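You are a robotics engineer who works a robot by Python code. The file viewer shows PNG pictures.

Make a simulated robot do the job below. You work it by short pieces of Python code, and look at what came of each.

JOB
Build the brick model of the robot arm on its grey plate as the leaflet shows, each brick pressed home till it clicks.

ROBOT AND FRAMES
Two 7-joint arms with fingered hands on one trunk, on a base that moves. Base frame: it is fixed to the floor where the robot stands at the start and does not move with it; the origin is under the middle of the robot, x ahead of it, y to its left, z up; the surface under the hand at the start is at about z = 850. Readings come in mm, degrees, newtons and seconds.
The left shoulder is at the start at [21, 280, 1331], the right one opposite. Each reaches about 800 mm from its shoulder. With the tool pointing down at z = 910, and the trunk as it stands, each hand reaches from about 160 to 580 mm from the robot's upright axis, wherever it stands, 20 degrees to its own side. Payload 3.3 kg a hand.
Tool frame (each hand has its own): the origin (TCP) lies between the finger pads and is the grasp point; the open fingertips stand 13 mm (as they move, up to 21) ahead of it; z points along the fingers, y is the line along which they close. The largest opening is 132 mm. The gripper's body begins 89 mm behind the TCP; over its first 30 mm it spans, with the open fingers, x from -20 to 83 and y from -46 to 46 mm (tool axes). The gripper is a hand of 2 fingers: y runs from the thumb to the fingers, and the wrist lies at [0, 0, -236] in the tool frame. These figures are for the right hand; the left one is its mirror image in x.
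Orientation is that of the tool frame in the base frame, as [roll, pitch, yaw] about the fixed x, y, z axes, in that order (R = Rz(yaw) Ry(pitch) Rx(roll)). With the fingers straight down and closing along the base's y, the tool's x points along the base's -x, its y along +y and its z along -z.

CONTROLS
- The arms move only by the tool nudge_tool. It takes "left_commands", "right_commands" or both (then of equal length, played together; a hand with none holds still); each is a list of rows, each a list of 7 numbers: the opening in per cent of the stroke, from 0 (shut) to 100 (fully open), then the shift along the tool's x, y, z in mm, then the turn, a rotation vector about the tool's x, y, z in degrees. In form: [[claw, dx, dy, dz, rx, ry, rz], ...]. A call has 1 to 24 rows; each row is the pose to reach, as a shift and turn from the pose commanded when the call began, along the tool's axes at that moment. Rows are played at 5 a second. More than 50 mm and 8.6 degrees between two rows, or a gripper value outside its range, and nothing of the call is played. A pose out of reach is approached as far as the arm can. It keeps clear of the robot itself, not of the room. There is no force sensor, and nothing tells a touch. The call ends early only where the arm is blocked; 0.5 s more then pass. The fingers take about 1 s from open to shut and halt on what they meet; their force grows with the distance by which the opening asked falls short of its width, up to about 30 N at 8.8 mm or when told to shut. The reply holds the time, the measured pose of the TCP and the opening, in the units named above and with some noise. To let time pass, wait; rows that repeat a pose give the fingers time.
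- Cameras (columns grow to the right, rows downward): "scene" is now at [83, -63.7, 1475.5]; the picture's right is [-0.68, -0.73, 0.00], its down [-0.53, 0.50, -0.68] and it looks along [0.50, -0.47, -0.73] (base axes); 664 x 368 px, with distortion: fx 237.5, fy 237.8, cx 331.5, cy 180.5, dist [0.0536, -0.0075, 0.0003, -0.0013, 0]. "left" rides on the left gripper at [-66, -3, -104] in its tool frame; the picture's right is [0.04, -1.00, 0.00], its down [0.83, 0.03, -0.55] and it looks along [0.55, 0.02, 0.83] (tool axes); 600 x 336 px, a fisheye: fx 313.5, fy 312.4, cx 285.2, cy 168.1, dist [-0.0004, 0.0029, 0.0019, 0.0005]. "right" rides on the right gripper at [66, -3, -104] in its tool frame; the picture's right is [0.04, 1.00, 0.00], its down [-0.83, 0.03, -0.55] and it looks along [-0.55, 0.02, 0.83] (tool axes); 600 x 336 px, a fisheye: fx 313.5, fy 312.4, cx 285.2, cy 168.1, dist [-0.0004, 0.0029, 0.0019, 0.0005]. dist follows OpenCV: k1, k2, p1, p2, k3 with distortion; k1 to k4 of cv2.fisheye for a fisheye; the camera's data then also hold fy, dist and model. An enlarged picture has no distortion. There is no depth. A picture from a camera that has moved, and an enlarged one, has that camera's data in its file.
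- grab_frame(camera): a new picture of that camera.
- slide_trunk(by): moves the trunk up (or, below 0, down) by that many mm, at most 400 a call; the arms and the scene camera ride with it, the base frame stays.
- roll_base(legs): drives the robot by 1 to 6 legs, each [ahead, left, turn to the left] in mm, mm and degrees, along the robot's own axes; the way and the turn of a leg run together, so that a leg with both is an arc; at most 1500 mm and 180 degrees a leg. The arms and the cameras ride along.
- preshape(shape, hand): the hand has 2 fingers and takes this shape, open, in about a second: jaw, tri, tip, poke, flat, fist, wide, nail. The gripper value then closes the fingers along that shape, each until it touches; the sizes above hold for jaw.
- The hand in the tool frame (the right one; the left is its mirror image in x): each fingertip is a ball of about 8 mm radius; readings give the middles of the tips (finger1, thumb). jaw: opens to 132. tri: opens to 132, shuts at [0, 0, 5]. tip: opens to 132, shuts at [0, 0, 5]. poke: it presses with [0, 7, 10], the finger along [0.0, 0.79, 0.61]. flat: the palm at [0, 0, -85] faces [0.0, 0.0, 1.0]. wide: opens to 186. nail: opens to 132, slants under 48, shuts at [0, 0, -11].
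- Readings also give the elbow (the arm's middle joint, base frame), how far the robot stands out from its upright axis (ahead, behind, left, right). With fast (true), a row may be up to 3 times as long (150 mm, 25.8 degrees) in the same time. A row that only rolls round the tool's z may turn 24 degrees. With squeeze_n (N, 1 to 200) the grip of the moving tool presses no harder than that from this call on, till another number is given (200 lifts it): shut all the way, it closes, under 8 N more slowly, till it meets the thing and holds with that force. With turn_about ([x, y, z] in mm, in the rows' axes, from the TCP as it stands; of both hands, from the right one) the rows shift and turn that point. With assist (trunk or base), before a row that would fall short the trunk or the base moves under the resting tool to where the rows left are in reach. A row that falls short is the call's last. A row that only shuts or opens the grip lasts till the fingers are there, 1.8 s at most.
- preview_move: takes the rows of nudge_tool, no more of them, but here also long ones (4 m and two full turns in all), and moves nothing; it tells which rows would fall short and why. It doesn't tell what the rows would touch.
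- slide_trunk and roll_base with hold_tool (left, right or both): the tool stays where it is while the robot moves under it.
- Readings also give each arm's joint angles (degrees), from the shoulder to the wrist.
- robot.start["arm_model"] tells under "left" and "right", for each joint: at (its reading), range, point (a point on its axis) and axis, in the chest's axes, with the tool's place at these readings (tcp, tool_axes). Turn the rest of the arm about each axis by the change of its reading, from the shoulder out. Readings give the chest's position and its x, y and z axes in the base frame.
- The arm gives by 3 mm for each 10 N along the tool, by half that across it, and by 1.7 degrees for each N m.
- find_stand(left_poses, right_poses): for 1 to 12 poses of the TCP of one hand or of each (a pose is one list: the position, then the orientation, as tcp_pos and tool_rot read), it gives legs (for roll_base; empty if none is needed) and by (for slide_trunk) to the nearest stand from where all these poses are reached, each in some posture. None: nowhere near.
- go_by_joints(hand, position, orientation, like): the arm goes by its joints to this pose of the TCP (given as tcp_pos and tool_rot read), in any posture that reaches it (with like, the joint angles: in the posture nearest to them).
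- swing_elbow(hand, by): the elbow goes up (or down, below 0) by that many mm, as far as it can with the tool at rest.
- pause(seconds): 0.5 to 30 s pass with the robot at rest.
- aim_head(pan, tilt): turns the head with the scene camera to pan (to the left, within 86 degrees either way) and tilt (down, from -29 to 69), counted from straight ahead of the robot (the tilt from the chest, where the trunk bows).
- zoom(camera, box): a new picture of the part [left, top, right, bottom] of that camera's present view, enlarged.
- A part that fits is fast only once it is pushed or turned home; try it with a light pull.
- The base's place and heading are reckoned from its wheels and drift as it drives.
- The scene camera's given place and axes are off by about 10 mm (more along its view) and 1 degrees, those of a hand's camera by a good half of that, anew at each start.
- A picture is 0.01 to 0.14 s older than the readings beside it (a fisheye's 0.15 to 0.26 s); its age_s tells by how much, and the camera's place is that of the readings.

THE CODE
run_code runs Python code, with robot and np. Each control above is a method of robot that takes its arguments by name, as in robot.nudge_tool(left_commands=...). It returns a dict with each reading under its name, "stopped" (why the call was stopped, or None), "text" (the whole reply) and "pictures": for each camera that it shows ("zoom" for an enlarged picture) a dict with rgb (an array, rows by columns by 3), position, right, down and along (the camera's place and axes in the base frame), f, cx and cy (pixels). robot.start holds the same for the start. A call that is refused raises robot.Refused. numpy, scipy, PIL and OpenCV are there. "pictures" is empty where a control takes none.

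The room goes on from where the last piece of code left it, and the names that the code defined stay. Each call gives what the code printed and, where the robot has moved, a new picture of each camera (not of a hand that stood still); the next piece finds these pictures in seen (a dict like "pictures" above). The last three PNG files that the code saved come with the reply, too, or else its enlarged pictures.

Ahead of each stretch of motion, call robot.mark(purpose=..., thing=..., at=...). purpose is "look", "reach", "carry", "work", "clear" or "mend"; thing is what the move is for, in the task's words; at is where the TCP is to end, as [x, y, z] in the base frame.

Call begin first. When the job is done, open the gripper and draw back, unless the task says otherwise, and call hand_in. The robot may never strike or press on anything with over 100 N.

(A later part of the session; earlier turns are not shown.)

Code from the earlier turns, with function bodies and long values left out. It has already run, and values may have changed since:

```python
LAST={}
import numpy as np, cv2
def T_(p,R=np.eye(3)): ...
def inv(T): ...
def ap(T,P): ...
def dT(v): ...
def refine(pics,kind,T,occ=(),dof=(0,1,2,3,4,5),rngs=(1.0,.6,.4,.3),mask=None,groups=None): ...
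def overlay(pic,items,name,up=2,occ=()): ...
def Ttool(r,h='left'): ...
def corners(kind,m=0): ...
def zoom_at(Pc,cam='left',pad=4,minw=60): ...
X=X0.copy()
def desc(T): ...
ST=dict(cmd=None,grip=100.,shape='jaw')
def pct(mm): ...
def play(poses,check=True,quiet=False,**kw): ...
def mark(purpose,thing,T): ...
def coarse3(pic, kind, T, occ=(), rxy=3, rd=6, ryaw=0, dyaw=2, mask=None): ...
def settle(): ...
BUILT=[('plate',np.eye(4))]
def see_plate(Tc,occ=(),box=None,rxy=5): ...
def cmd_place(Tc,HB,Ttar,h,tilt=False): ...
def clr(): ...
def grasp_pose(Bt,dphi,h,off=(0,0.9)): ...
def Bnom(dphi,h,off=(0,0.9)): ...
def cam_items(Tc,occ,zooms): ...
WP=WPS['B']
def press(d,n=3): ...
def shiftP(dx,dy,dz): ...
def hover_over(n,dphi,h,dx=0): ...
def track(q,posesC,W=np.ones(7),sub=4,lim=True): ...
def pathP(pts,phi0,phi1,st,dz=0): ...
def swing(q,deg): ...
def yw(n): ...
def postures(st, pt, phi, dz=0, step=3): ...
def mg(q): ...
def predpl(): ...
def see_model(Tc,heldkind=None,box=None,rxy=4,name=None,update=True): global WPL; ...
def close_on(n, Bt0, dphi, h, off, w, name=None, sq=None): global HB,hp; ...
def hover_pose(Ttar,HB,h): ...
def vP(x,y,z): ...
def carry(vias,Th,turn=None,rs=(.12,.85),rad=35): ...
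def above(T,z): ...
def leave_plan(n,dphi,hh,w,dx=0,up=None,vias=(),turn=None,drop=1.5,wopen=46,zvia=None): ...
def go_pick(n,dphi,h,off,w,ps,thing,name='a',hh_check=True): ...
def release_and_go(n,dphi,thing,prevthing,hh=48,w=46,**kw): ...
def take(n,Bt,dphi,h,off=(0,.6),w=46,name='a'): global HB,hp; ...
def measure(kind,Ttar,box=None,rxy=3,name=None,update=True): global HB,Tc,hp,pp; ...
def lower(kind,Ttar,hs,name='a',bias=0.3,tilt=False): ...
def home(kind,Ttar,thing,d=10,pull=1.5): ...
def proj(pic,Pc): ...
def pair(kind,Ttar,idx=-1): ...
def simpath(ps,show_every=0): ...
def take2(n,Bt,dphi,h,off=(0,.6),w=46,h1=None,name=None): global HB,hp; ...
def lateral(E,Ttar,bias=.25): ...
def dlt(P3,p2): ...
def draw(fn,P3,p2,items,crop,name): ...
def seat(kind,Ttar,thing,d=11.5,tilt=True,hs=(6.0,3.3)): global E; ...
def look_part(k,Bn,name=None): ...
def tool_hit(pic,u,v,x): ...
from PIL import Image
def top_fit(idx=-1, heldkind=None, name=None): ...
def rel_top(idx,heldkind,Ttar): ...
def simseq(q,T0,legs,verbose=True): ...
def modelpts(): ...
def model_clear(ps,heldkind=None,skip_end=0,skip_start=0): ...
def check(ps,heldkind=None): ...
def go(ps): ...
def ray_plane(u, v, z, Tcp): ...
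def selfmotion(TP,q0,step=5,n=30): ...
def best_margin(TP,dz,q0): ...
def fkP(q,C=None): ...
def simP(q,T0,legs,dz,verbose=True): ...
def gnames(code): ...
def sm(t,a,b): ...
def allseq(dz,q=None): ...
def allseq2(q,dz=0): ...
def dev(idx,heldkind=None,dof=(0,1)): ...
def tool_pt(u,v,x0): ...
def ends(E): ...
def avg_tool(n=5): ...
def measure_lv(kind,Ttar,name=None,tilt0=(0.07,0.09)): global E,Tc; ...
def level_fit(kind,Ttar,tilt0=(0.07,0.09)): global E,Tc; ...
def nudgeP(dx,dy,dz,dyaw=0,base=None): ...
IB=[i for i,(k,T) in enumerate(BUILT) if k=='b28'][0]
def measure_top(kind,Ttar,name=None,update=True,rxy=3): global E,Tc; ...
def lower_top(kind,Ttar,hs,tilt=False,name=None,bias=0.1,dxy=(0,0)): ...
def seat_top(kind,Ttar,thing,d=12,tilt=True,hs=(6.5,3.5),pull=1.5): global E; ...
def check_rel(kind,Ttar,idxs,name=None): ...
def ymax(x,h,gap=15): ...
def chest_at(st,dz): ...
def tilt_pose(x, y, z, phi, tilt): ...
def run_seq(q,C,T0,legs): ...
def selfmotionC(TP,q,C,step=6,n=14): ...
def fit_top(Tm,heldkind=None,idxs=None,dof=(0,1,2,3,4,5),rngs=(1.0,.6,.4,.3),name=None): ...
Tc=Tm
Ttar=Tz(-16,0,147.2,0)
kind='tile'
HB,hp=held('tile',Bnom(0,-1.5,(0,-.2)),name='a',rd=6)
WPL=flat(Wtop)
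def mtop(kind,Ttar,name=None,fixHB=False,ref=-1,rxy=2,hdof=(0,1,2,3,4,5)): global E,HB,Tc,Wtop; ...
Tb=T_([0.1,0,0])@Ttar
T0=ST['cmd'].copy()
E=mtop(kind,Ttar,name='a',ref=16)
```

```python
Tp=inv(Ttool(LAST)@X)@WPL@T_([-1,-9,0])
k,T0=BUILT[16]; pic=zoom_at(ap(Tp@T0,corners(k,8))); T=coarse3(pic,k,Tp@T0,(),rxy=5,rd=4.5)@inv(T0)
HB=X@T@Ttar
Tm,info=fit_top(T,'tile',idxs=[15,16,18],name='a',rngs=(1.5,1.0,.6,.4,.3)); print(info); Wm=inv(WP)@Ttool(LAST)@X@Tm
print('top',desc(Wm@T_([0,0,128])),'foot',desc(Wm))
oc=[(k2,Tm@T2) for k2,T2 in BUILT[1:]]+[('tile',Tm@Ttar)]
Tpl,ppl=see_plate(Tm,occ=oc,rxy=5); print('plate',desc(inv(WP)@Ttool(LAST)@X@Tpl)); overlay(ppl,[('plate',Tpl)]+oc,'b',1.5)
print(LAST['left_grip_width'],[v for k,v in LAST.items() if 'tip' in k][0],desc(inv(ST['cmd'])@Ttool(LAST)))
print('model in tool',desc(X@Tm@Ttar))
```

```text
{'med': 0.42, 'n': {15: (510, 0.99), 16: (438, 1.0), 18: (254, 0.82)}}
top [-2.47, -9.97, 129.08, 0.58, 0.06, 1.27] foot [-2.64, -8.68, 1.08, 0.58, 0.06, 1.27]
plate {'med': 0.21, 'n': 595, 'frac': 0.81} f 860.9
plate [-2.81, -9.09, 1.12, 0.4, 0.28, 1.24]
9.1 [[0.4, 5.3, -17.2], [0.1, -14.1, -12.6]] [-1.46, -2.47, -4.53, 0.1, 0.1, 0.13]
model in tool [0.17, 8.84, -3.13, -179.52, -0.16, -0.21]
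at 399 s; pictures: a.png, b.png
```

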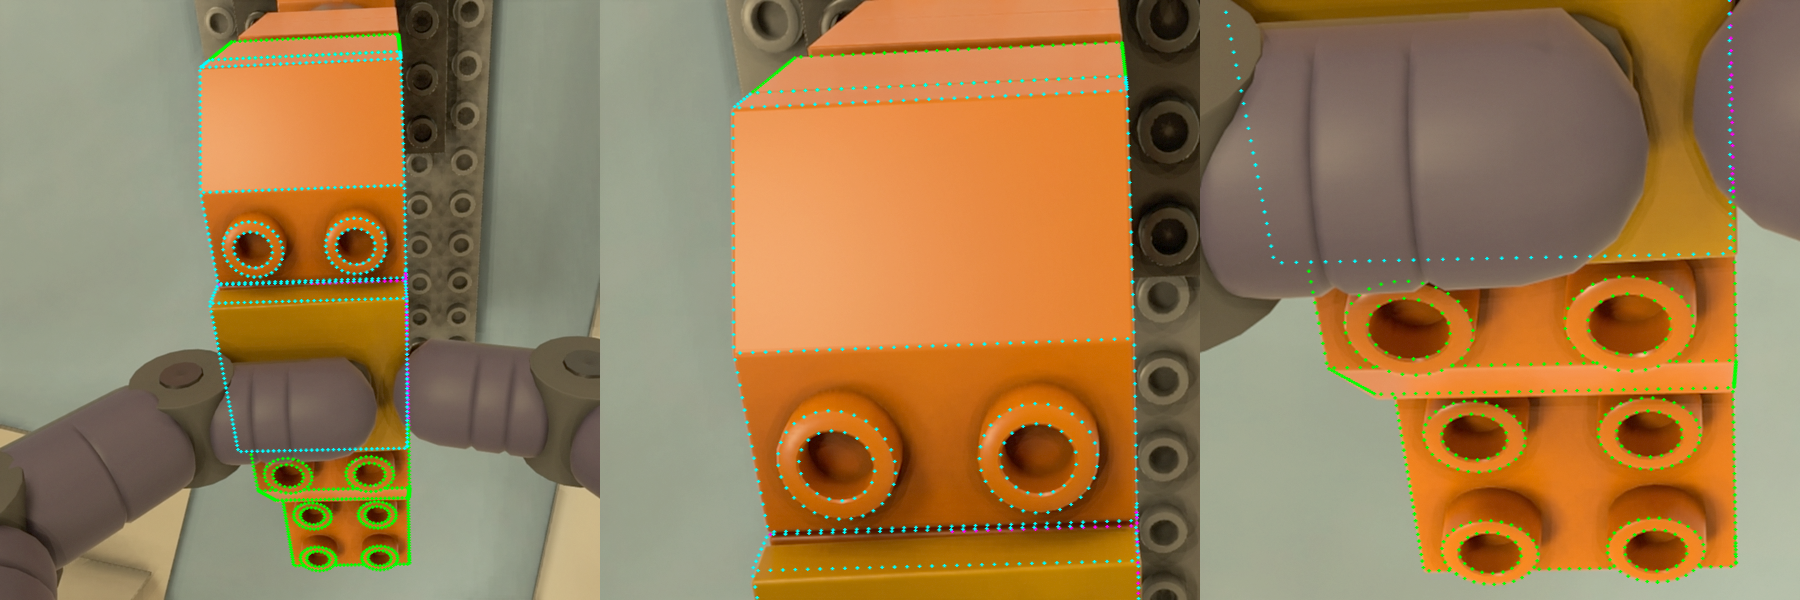

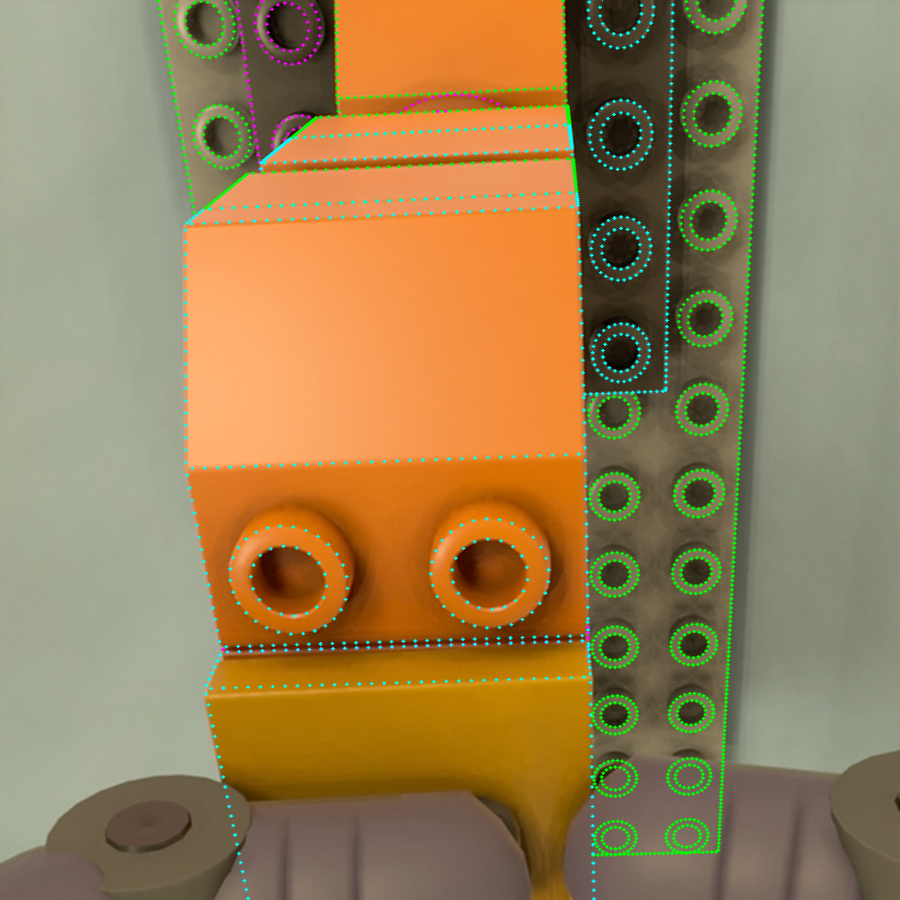

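```python
oc=[(k2,T_(Tm[:3,2]*-.15)@Tm@T2) for k2,T2 in BUILT[IB:]]
T=Tm@Ttar; hp=zoom_at(ap(T,corners('tile',4)),minw=70)
msk=lambda P,x:(P[:,0]<-9)|((P[:,0]>11)&(P[:,1]>10))
for dof in [(0,1,2,5),(0,1,2,3,4,5),(2,),(2,3)]:
    T2,i2=refine(hp,'tile',T,oc,dof=dof,mask=msk); print(dof,desc(inv(T)@T2),i2)
overlay(hp,[('tile',T)]+oc,'a',2)
z=zoom_at(ap(T,np.array([[-20,-18,0],[-20,18,0],[-12,-18,8],[-12,18,8.]])),minw=60); Image.fromarray((255*(z['rgb']/255.)**.7).astype(np.uint8)).resize((1200,1200),Image.BICUBIC).save('b.png')
```

```text
(0, 1, 2, 5) [-0.35, -0.01, 0.6, -0.0, 0.0, 0.0] {'med': 0.26, 'n': 125, 'frac': 0.83}
(0, 1, 2, 3, 4, 5) [-0.41, -0.0, 0.61, -0.01, 0.36, -0.01] {'med': 0.28, 'n': 127, 'frac': 0.85}
(2,) [0.0, 0.0, -0.07, 0.0, 0.0, 0.0] {'med': 0.42, 'n': 128, 'frac': 0.85}
(2, 3) [-0.0, -0.0, -0.07, -0.01, 0.0, 0.0] {'med': 0.4, 'n': 127, 'frac': 0.85}
at 399 s; pictures: a.png, b.png
```

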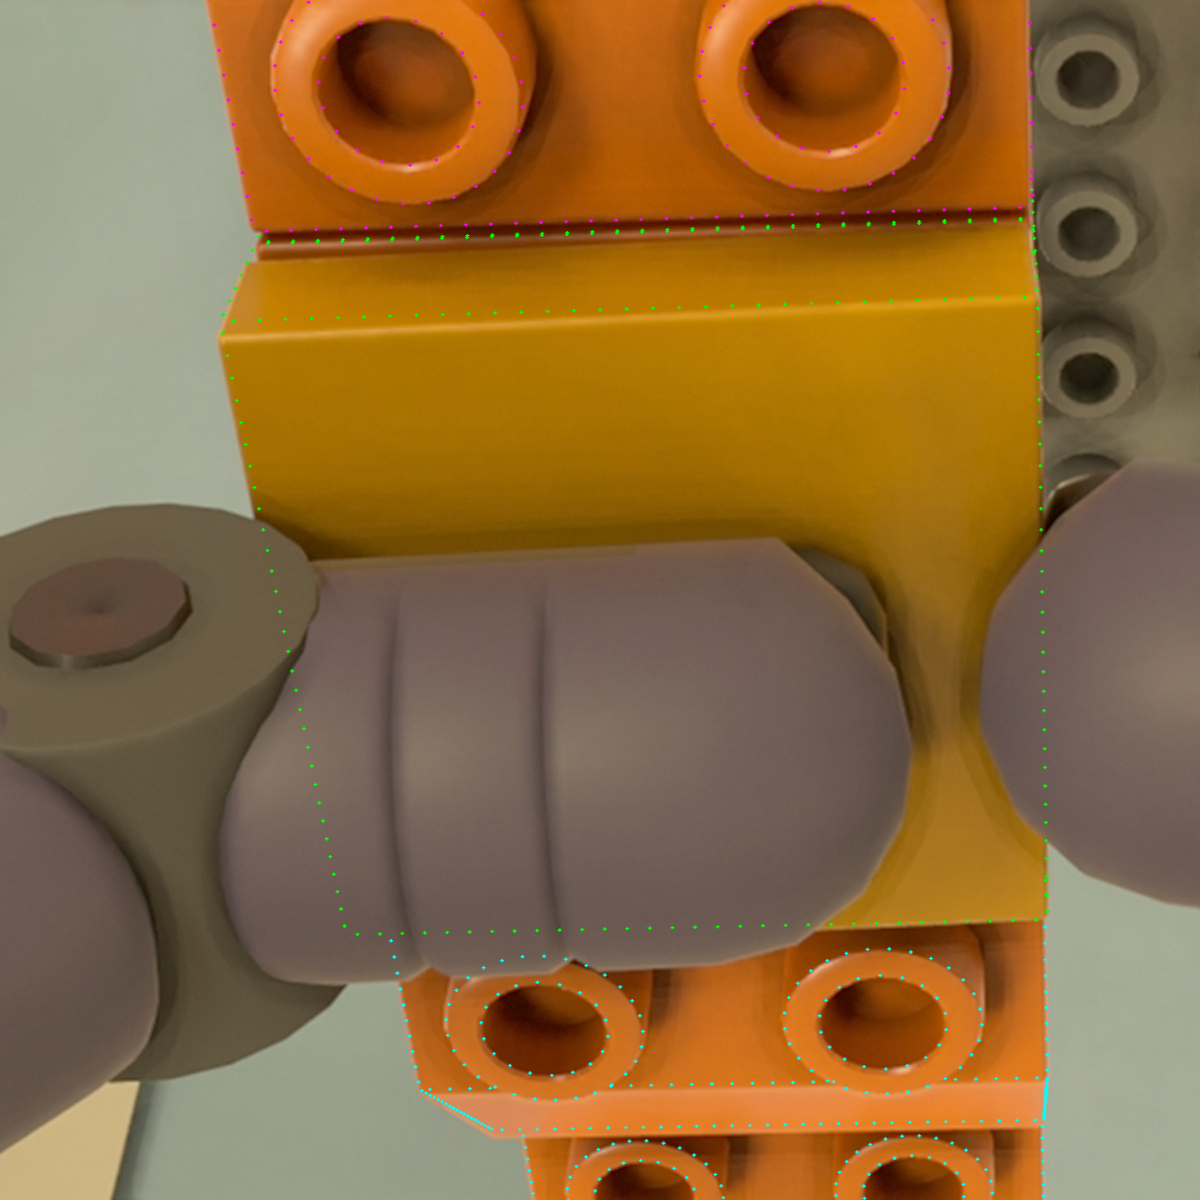

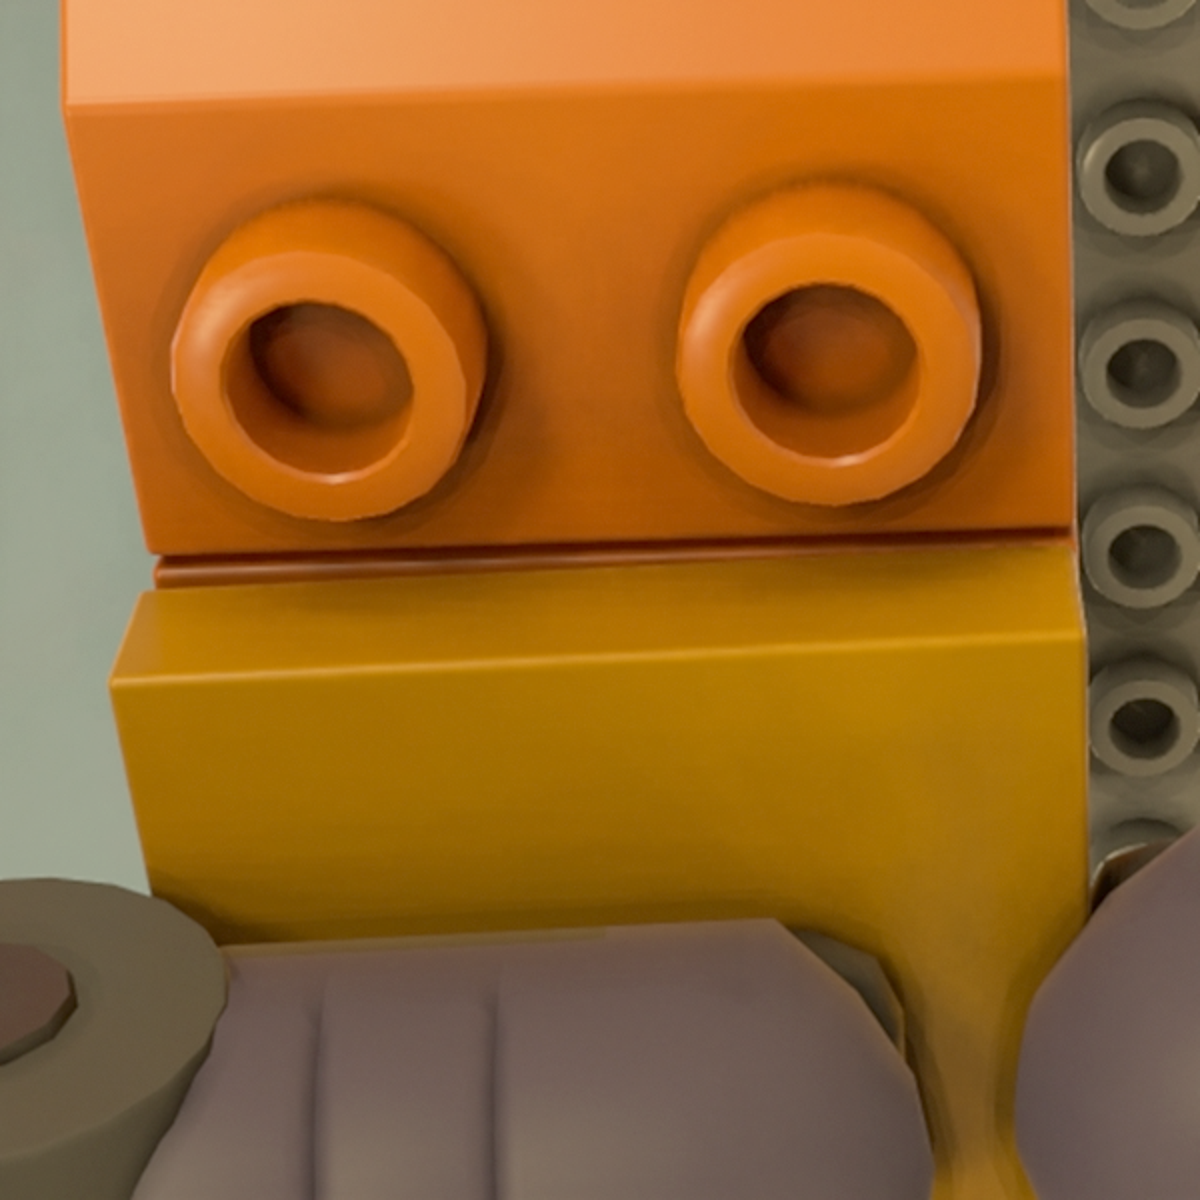

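```python
mark('mend','yellow tile',T_([0,0,16])@ST['cmd'])
Wtop=Ttool(LAST)@X@Tm
T0=ST['cmd'].copy(); play([(0,T_([0,0,d])@T0) for d in (5,11,17)],check=False,squeeze_n=1.5); settle()
print(LAST['left_grip_width'],[v for k,v in LAST.items() if 'tip' in k][0])
def see_tile(name='a',rxy=5):
    global Tm,Wtop,Tt
    Tp=inv(Ttool(LAST)@X)@Wtop
    k,T0=BUILT[16]; pic=zoom_at(ap(Tp@T0,corners(k,8))); T=coarse3(pic,k,Tp@T0,(),rxy=rxy,rd=4.5)@inv(T0)
    globals()['HB']=X@T@Ttar
    Tm,info=fit_top(T,'tile',idxs=[15,16,18],rngs=(1.5,1.0,.6,.4,.3)); Wtop=Ttool(LAST)@X@Tm; Wm=inv(WP)@Wtop
    print('top',desc(Wm@T_([0,0,128])),info,'| tile seat in tool',desc(X@Tm@Ttar))
    T=Tm@Ttar; z=zoom_at(ap(T,np.array([[-20,-18,0],[-20,18,0],[-12,-18,8],[-12,18,8.]])),minw=60); Image.fromarray((255*(z['rgb']/255.)**.7).astype(np.uint8)).resize((1200,1200),Image.BICUBIC).save(name+'.png')
    oc=[(k2,T_(Tm[:3,2]*-.15)@Tm@T2) for k2,T2 in BUILT[IB:]]
    hp=zoom_at(ap(T,corners('tile',4)),minw=70)
    for dof in [(2,3),(2,3,4)]:
        Tt,i2=refine(hp,'tile',T@dT(np.array([0,0,.3,-.8,0,0])),oc,dof=dof,rngs=(1.2,.8,.5,.4),mask=lambda P,x:(P[:,0]<-9)); print('tile rel seat',dof,desc(inv(T)@Tt),i2)
see_tile()
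```

```text
t 400.2 rows 3 err(tool) [-0.71, 0.47, -0.33, -0.1, 0.1, 0.03] w 0.4 tips [[-0.2, 6.3, -10.9], [0.4, -9.2, -10.6]] q [6.8, 107.2, -50.8, 93.0, -45.4, 15.1, -30.2]
0.4 [[0.1, 6.6, -10.1], [0.1, -8.0, -10.6]]
top [-1.71, -14.15, 129.62, 0.6, 0.09, 1.63] {'med': 0.4, 'n': {15: (755, 0.87), 16: (503, 1.0), 18: (198, 0.51)}} | tile seat in tool [-0.08, 9.83, 9.45, -179.3, -0.19, -0.47]
tile rel seat (2, 3) [0.0, 0.0, 0.44, -2.35, 0.0, 0.0] {'med': 0.54, 'n': 127, 'frac': 0.98}
tile rel seat (2, 3, 4) [-0.0, -0.02, -1.19, -0.49, 3.69, -0.04] {'med': 0.41, 'n': 138, 'frac': 1.0}
at 401 s; pictures: scene, left, a.png
```

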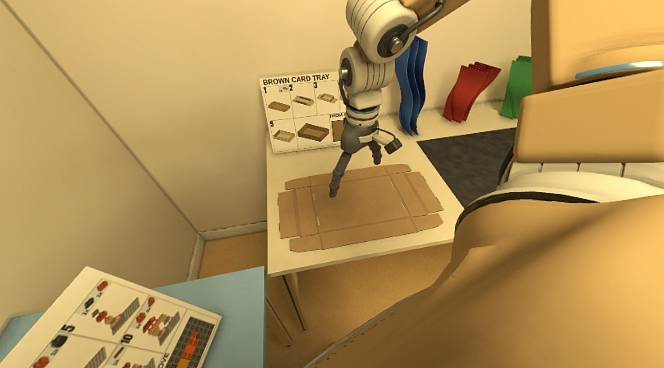

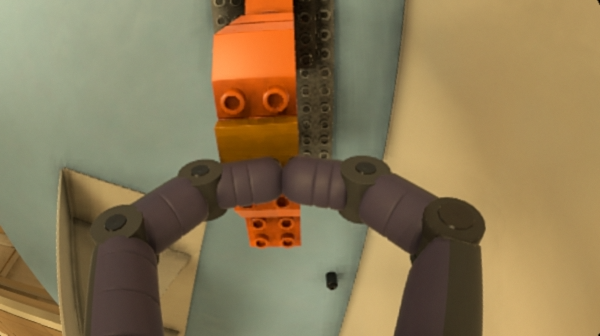

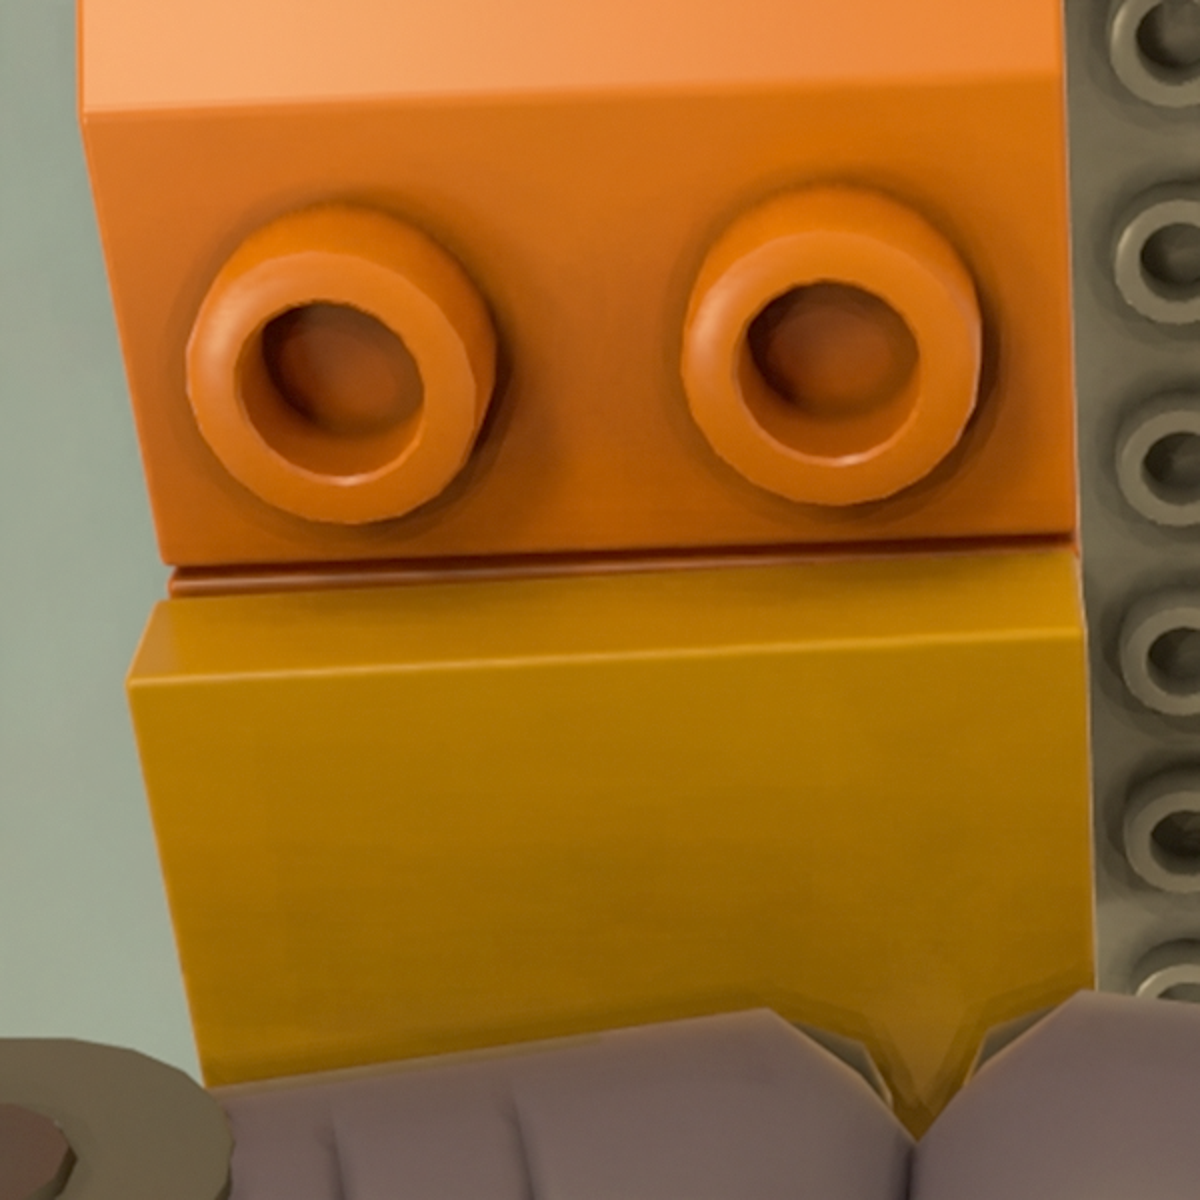

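```python
St=X@Tm@Ttar
Tq=ST['cmd']@T_([St[0,3]-0.2,St[1,3]+2.7,0]); dz=St[2,3]-4.6
mark('mend','yellow tile',T_([0,0,-dz])@Tq)
rows=[(0,T_([0,0,0])@ST['cmd']@T_([0,(St[1,3]+2.7)*.6,0])),(0,T_([0,0,-1.5])@Tq)]+[(0,T_([0,0,-dz-d])@Tq) for d in (0,4,8,12)]
play(rows,check=False,squeeze_n=30); settle()
print(LAST['left_grip_width'],[v for k,v in LAST.items() if 'tip' in k][0],desc(inv(ST['cmd'])@Ttool(LAST)))
see_tile(rxy=3)
```

```text
t 402.2 rows 6 err(tool) [-1.54, -0.4, -6.78, 0.3, 0.0, 0.13] w 0.4 tips [[0.3, 4.6, -11.8], [-0.2, -5.9, -13.2]] q [7.6, 107.1, -53.7, 95.7, -42.8, 12.7, -28.5]
0.4 [[0.3, 4.6, -11.8], [-0.2, -5.9, -13.2]] [-1.54, -0.4, -6.78, 0.3, 0.0, 0.13]
top [-2.33, -13.9, 127.59, 0.51, 0.09, 1.57] {'med': 0.46, 'n': {15: (507, 0.99), 16: (430, 0.99), 18: (238, 0.8)}} | tile seat in tool [0.58, -1.76, 0.78, -179.79, -0.09, -0.5]
tile rel seat (2, 3) [0.0, -0.01, -0.09, 0.08, 0.0, 0.0] {'med': 0.3, 'n': 128, 'frac': 1.0}
tile rel seat (2, 3, 4) [0.0, -0.01, -0.24, 0.06, 0.4, -0.0] {'med': 0.19, 'n': 128, 'frac': 1.0}
at 403 s; pictures: scene, left, a.png
```

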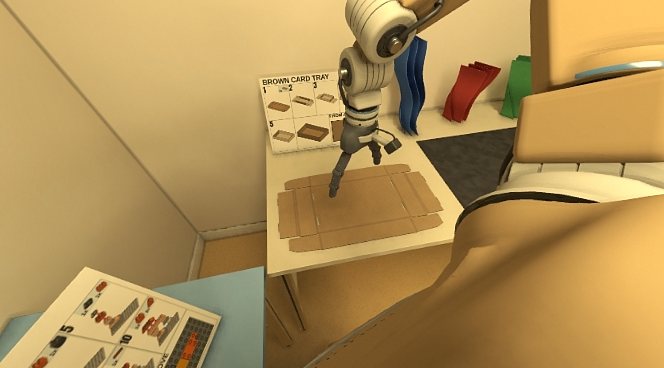

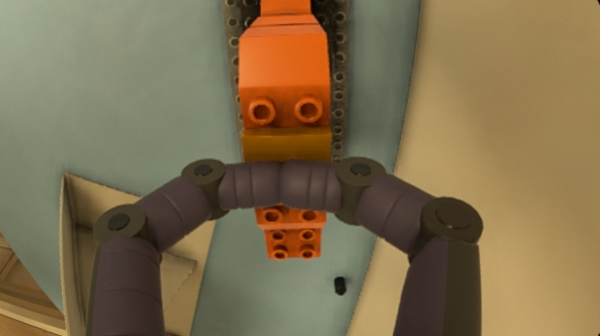

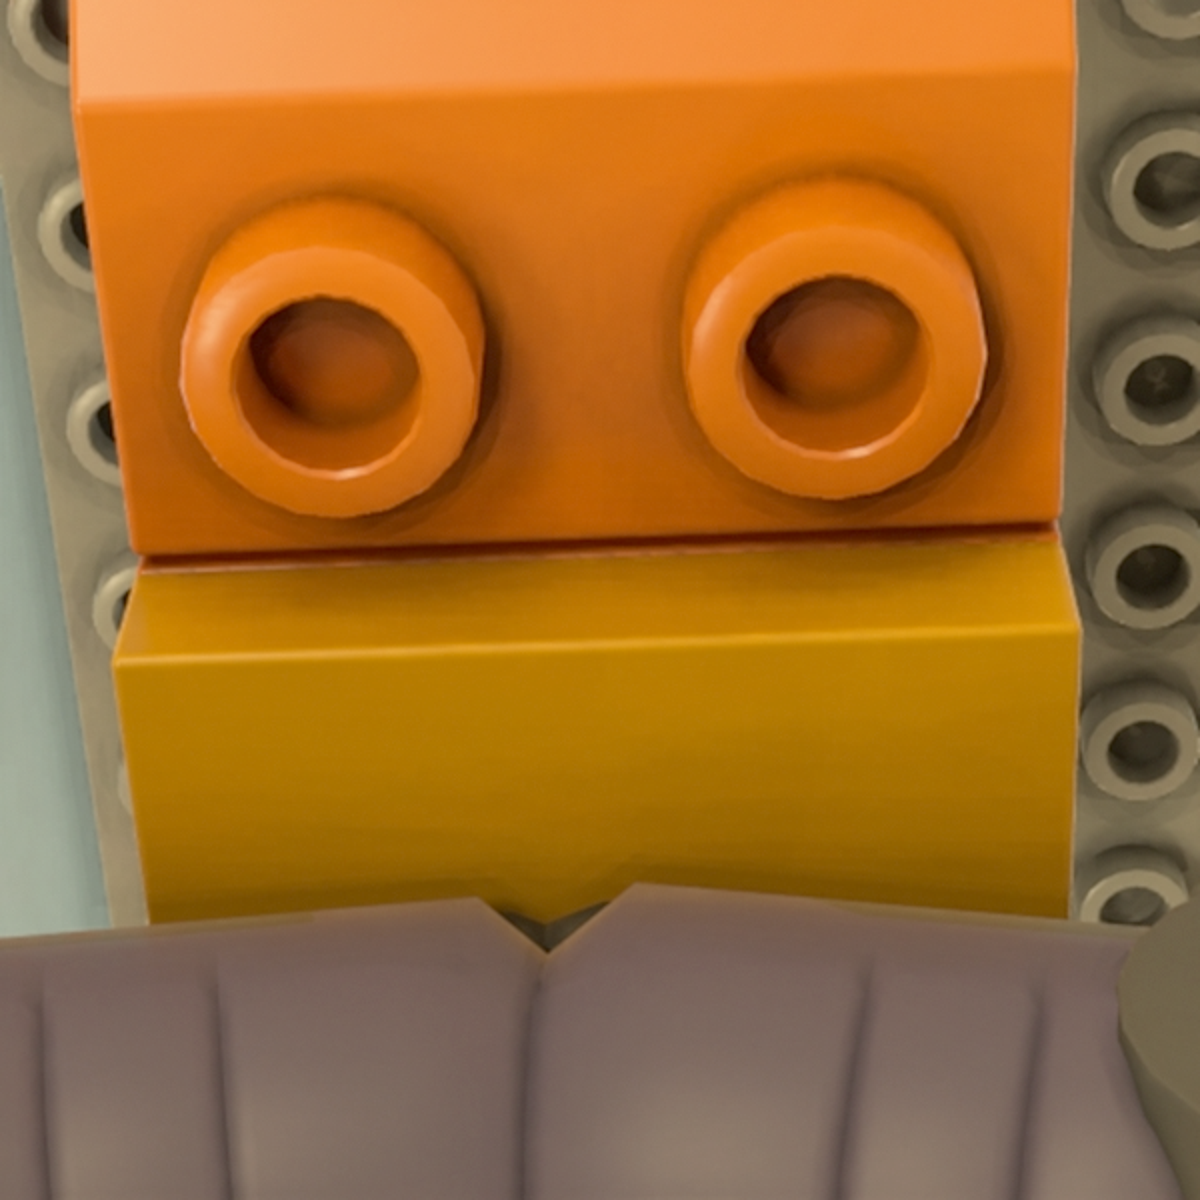

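```python
mark('work','yellow tile',T_([0,0,-dz-2.5])@Tq)
Tc0=Tq@T_([0.2,-2.2,0])
rows=[(0,T_([0,0,-dz-4])@Tq),(0,T_([0,0,-dz+4])@Tq),(pct(42),T_([0,0,-dz+5])@Tc0),(pct(42),T_([0,0,-dz-1])@Tc0),(pct(42),T_([0,0,-dz-6])@Tc0)]
play(rows,check=False,squeeze_n=6); settle()
print(LAST['left_grip_width'],[v for k,v in LAST.items() if 'tip' in k][0],desc(inv(ST['cmd'])@Ttool(LAST)))
see_tile(rxy=3)
```

```text
t 404.2 rows 5 err(tool) [-1.19, -0.58, 1.12, -0.1, 0.0, 0.23] w 39.3 tips [[0.9, 29.2, -10.2], [0.0, -30.1, -12.2]] q [7.3, 106.9, -53.4, 95.1, -43.1, 13.1, -28.9]
39.7 [[0.9, 29.2, -10.2], [0.0, -30.1, -12.2]] [-0.87, -1.14, 0.92, 0.0, 0.1, 0.03]
top [-1.42, -13.73, 127.44, 0.6, 0.04, 1.78] {'med': 0.49, 'n': {15: (499, 0.98), 16: (431, 1.0), 18: (250, 0.84)}} | tile seat in tool [0.61, 1.11, -0.77, -179.4, -0.14, -0.61]
tile rel seat (2, 3) [0.0, -0.0, -0.0, 0.05, 0.0, 0.0] {'med': 0.34, 'n': 129, 'frac': 1.0}
tile rel seat (2, 3, 4) [0.0, -0.01, -0.22, 0.05, 0.55, -0.0] {'med': 0.2, 'n': 129, 'frac': 1.0}
at 405 s; pictures: scene, left, a.png
```

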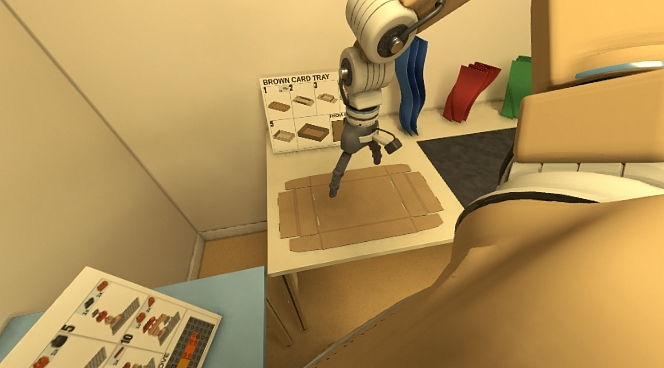

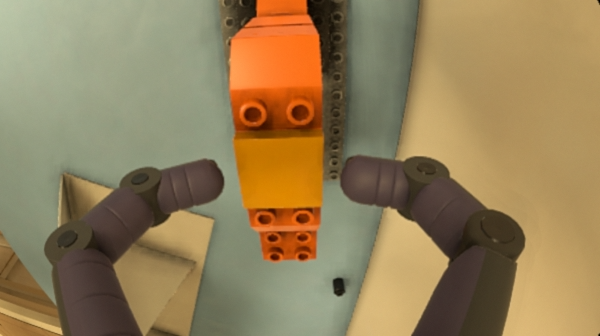

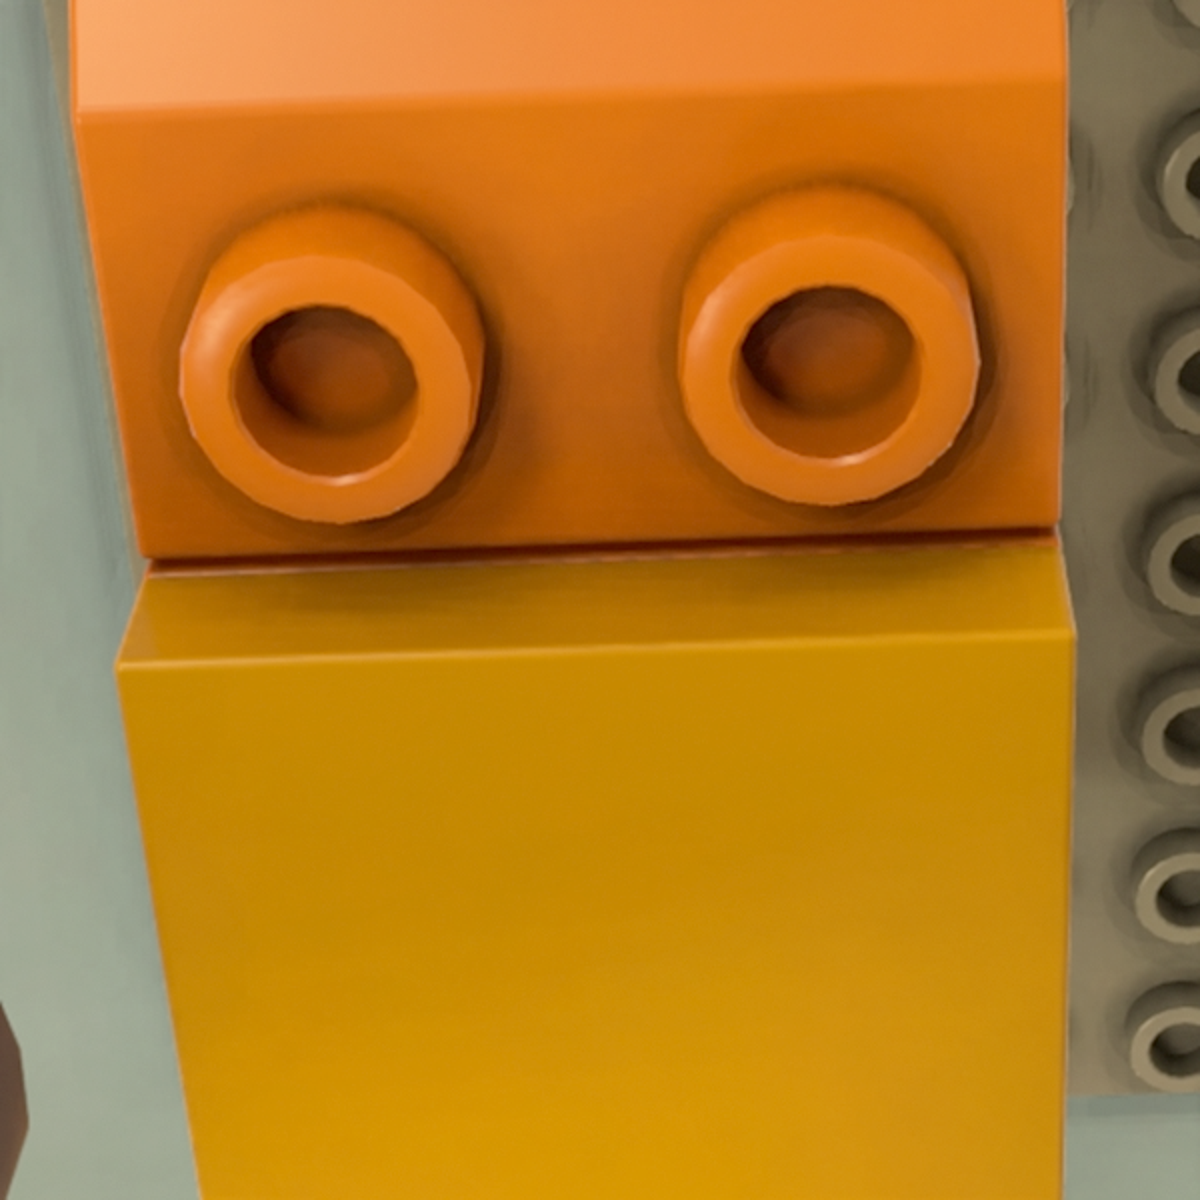

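```python
St=X@Tm@Ttar
Tg=ST['cmd']@T_([St[0,3]-0.3,St[1,3]+0.1,St[2,3]+2.3])
play([(ST['grip'],Tg),(pct(25),Tg)],check=False,squeeze_n=6)
play([(ST['grip'],T_([0,0,d])@Tg) for d in (1.5,3.0)],check=False); settle()
print(LAST['left_grip_width'],[v for k,v in LAST.items() if 'tip' in k][0],desc(inv(ST['cmd'])@Ttool(LAST)))
see_tile(rxy=3)
```

```text
t 405.9 rows 2 err(tool) [-0.86, -0.21, -0.01, 0.1, 0.1, 0.03] w 28.2 tips [[0.0, 20.2, -11.7], [0.2, -22.3, -12.4]] q [7.3, 106.8, -53.3, 95.4, -43.1, 12.8, -28.6]
t 406.6 rows 2 err(tool) [-1.0, -1.88, 1.89, 0.0, 0.1, 0.03] w 26.2 tips [[0.0, 20.2, -11.7], [-0.1, -22.4, -11.6]] q [7.4, 107.1, -53.4, 95.5, -43.1, 13.1, -28.7]
25.9 [[0.1, 19.6, -11.6], [-0.1, -22.4, -11.6]] [-0.92, -1.7, 1.49, 0.1, 0.1, 0.03]
top [-2.01, -13.57, 127.65, 0.66, 0.07, 1.5] {'med': 0.43, 'n': {15: (503, 0.98), 16: (429, 0.99), 18: (252, 0.85)}} | tile seat in tool [-0.23, 0.24, -0.09, -179.44, -0.17, -0.34]
tile rel seat (2, 3) [0.0, -0.0, -0.02, 0.02, 0.0, -0.0] {'med': 0.38, 'n': 129, 'frac': 1.0}
tile rel seat (2, 3, 4) [0.0, -0.01, -0.23, 0.03, 0.52, -0.0] {'med': 0.25, 'n': 129, 'frac': 1.0}
at 407 s; pictures: scene, left, a.png
```

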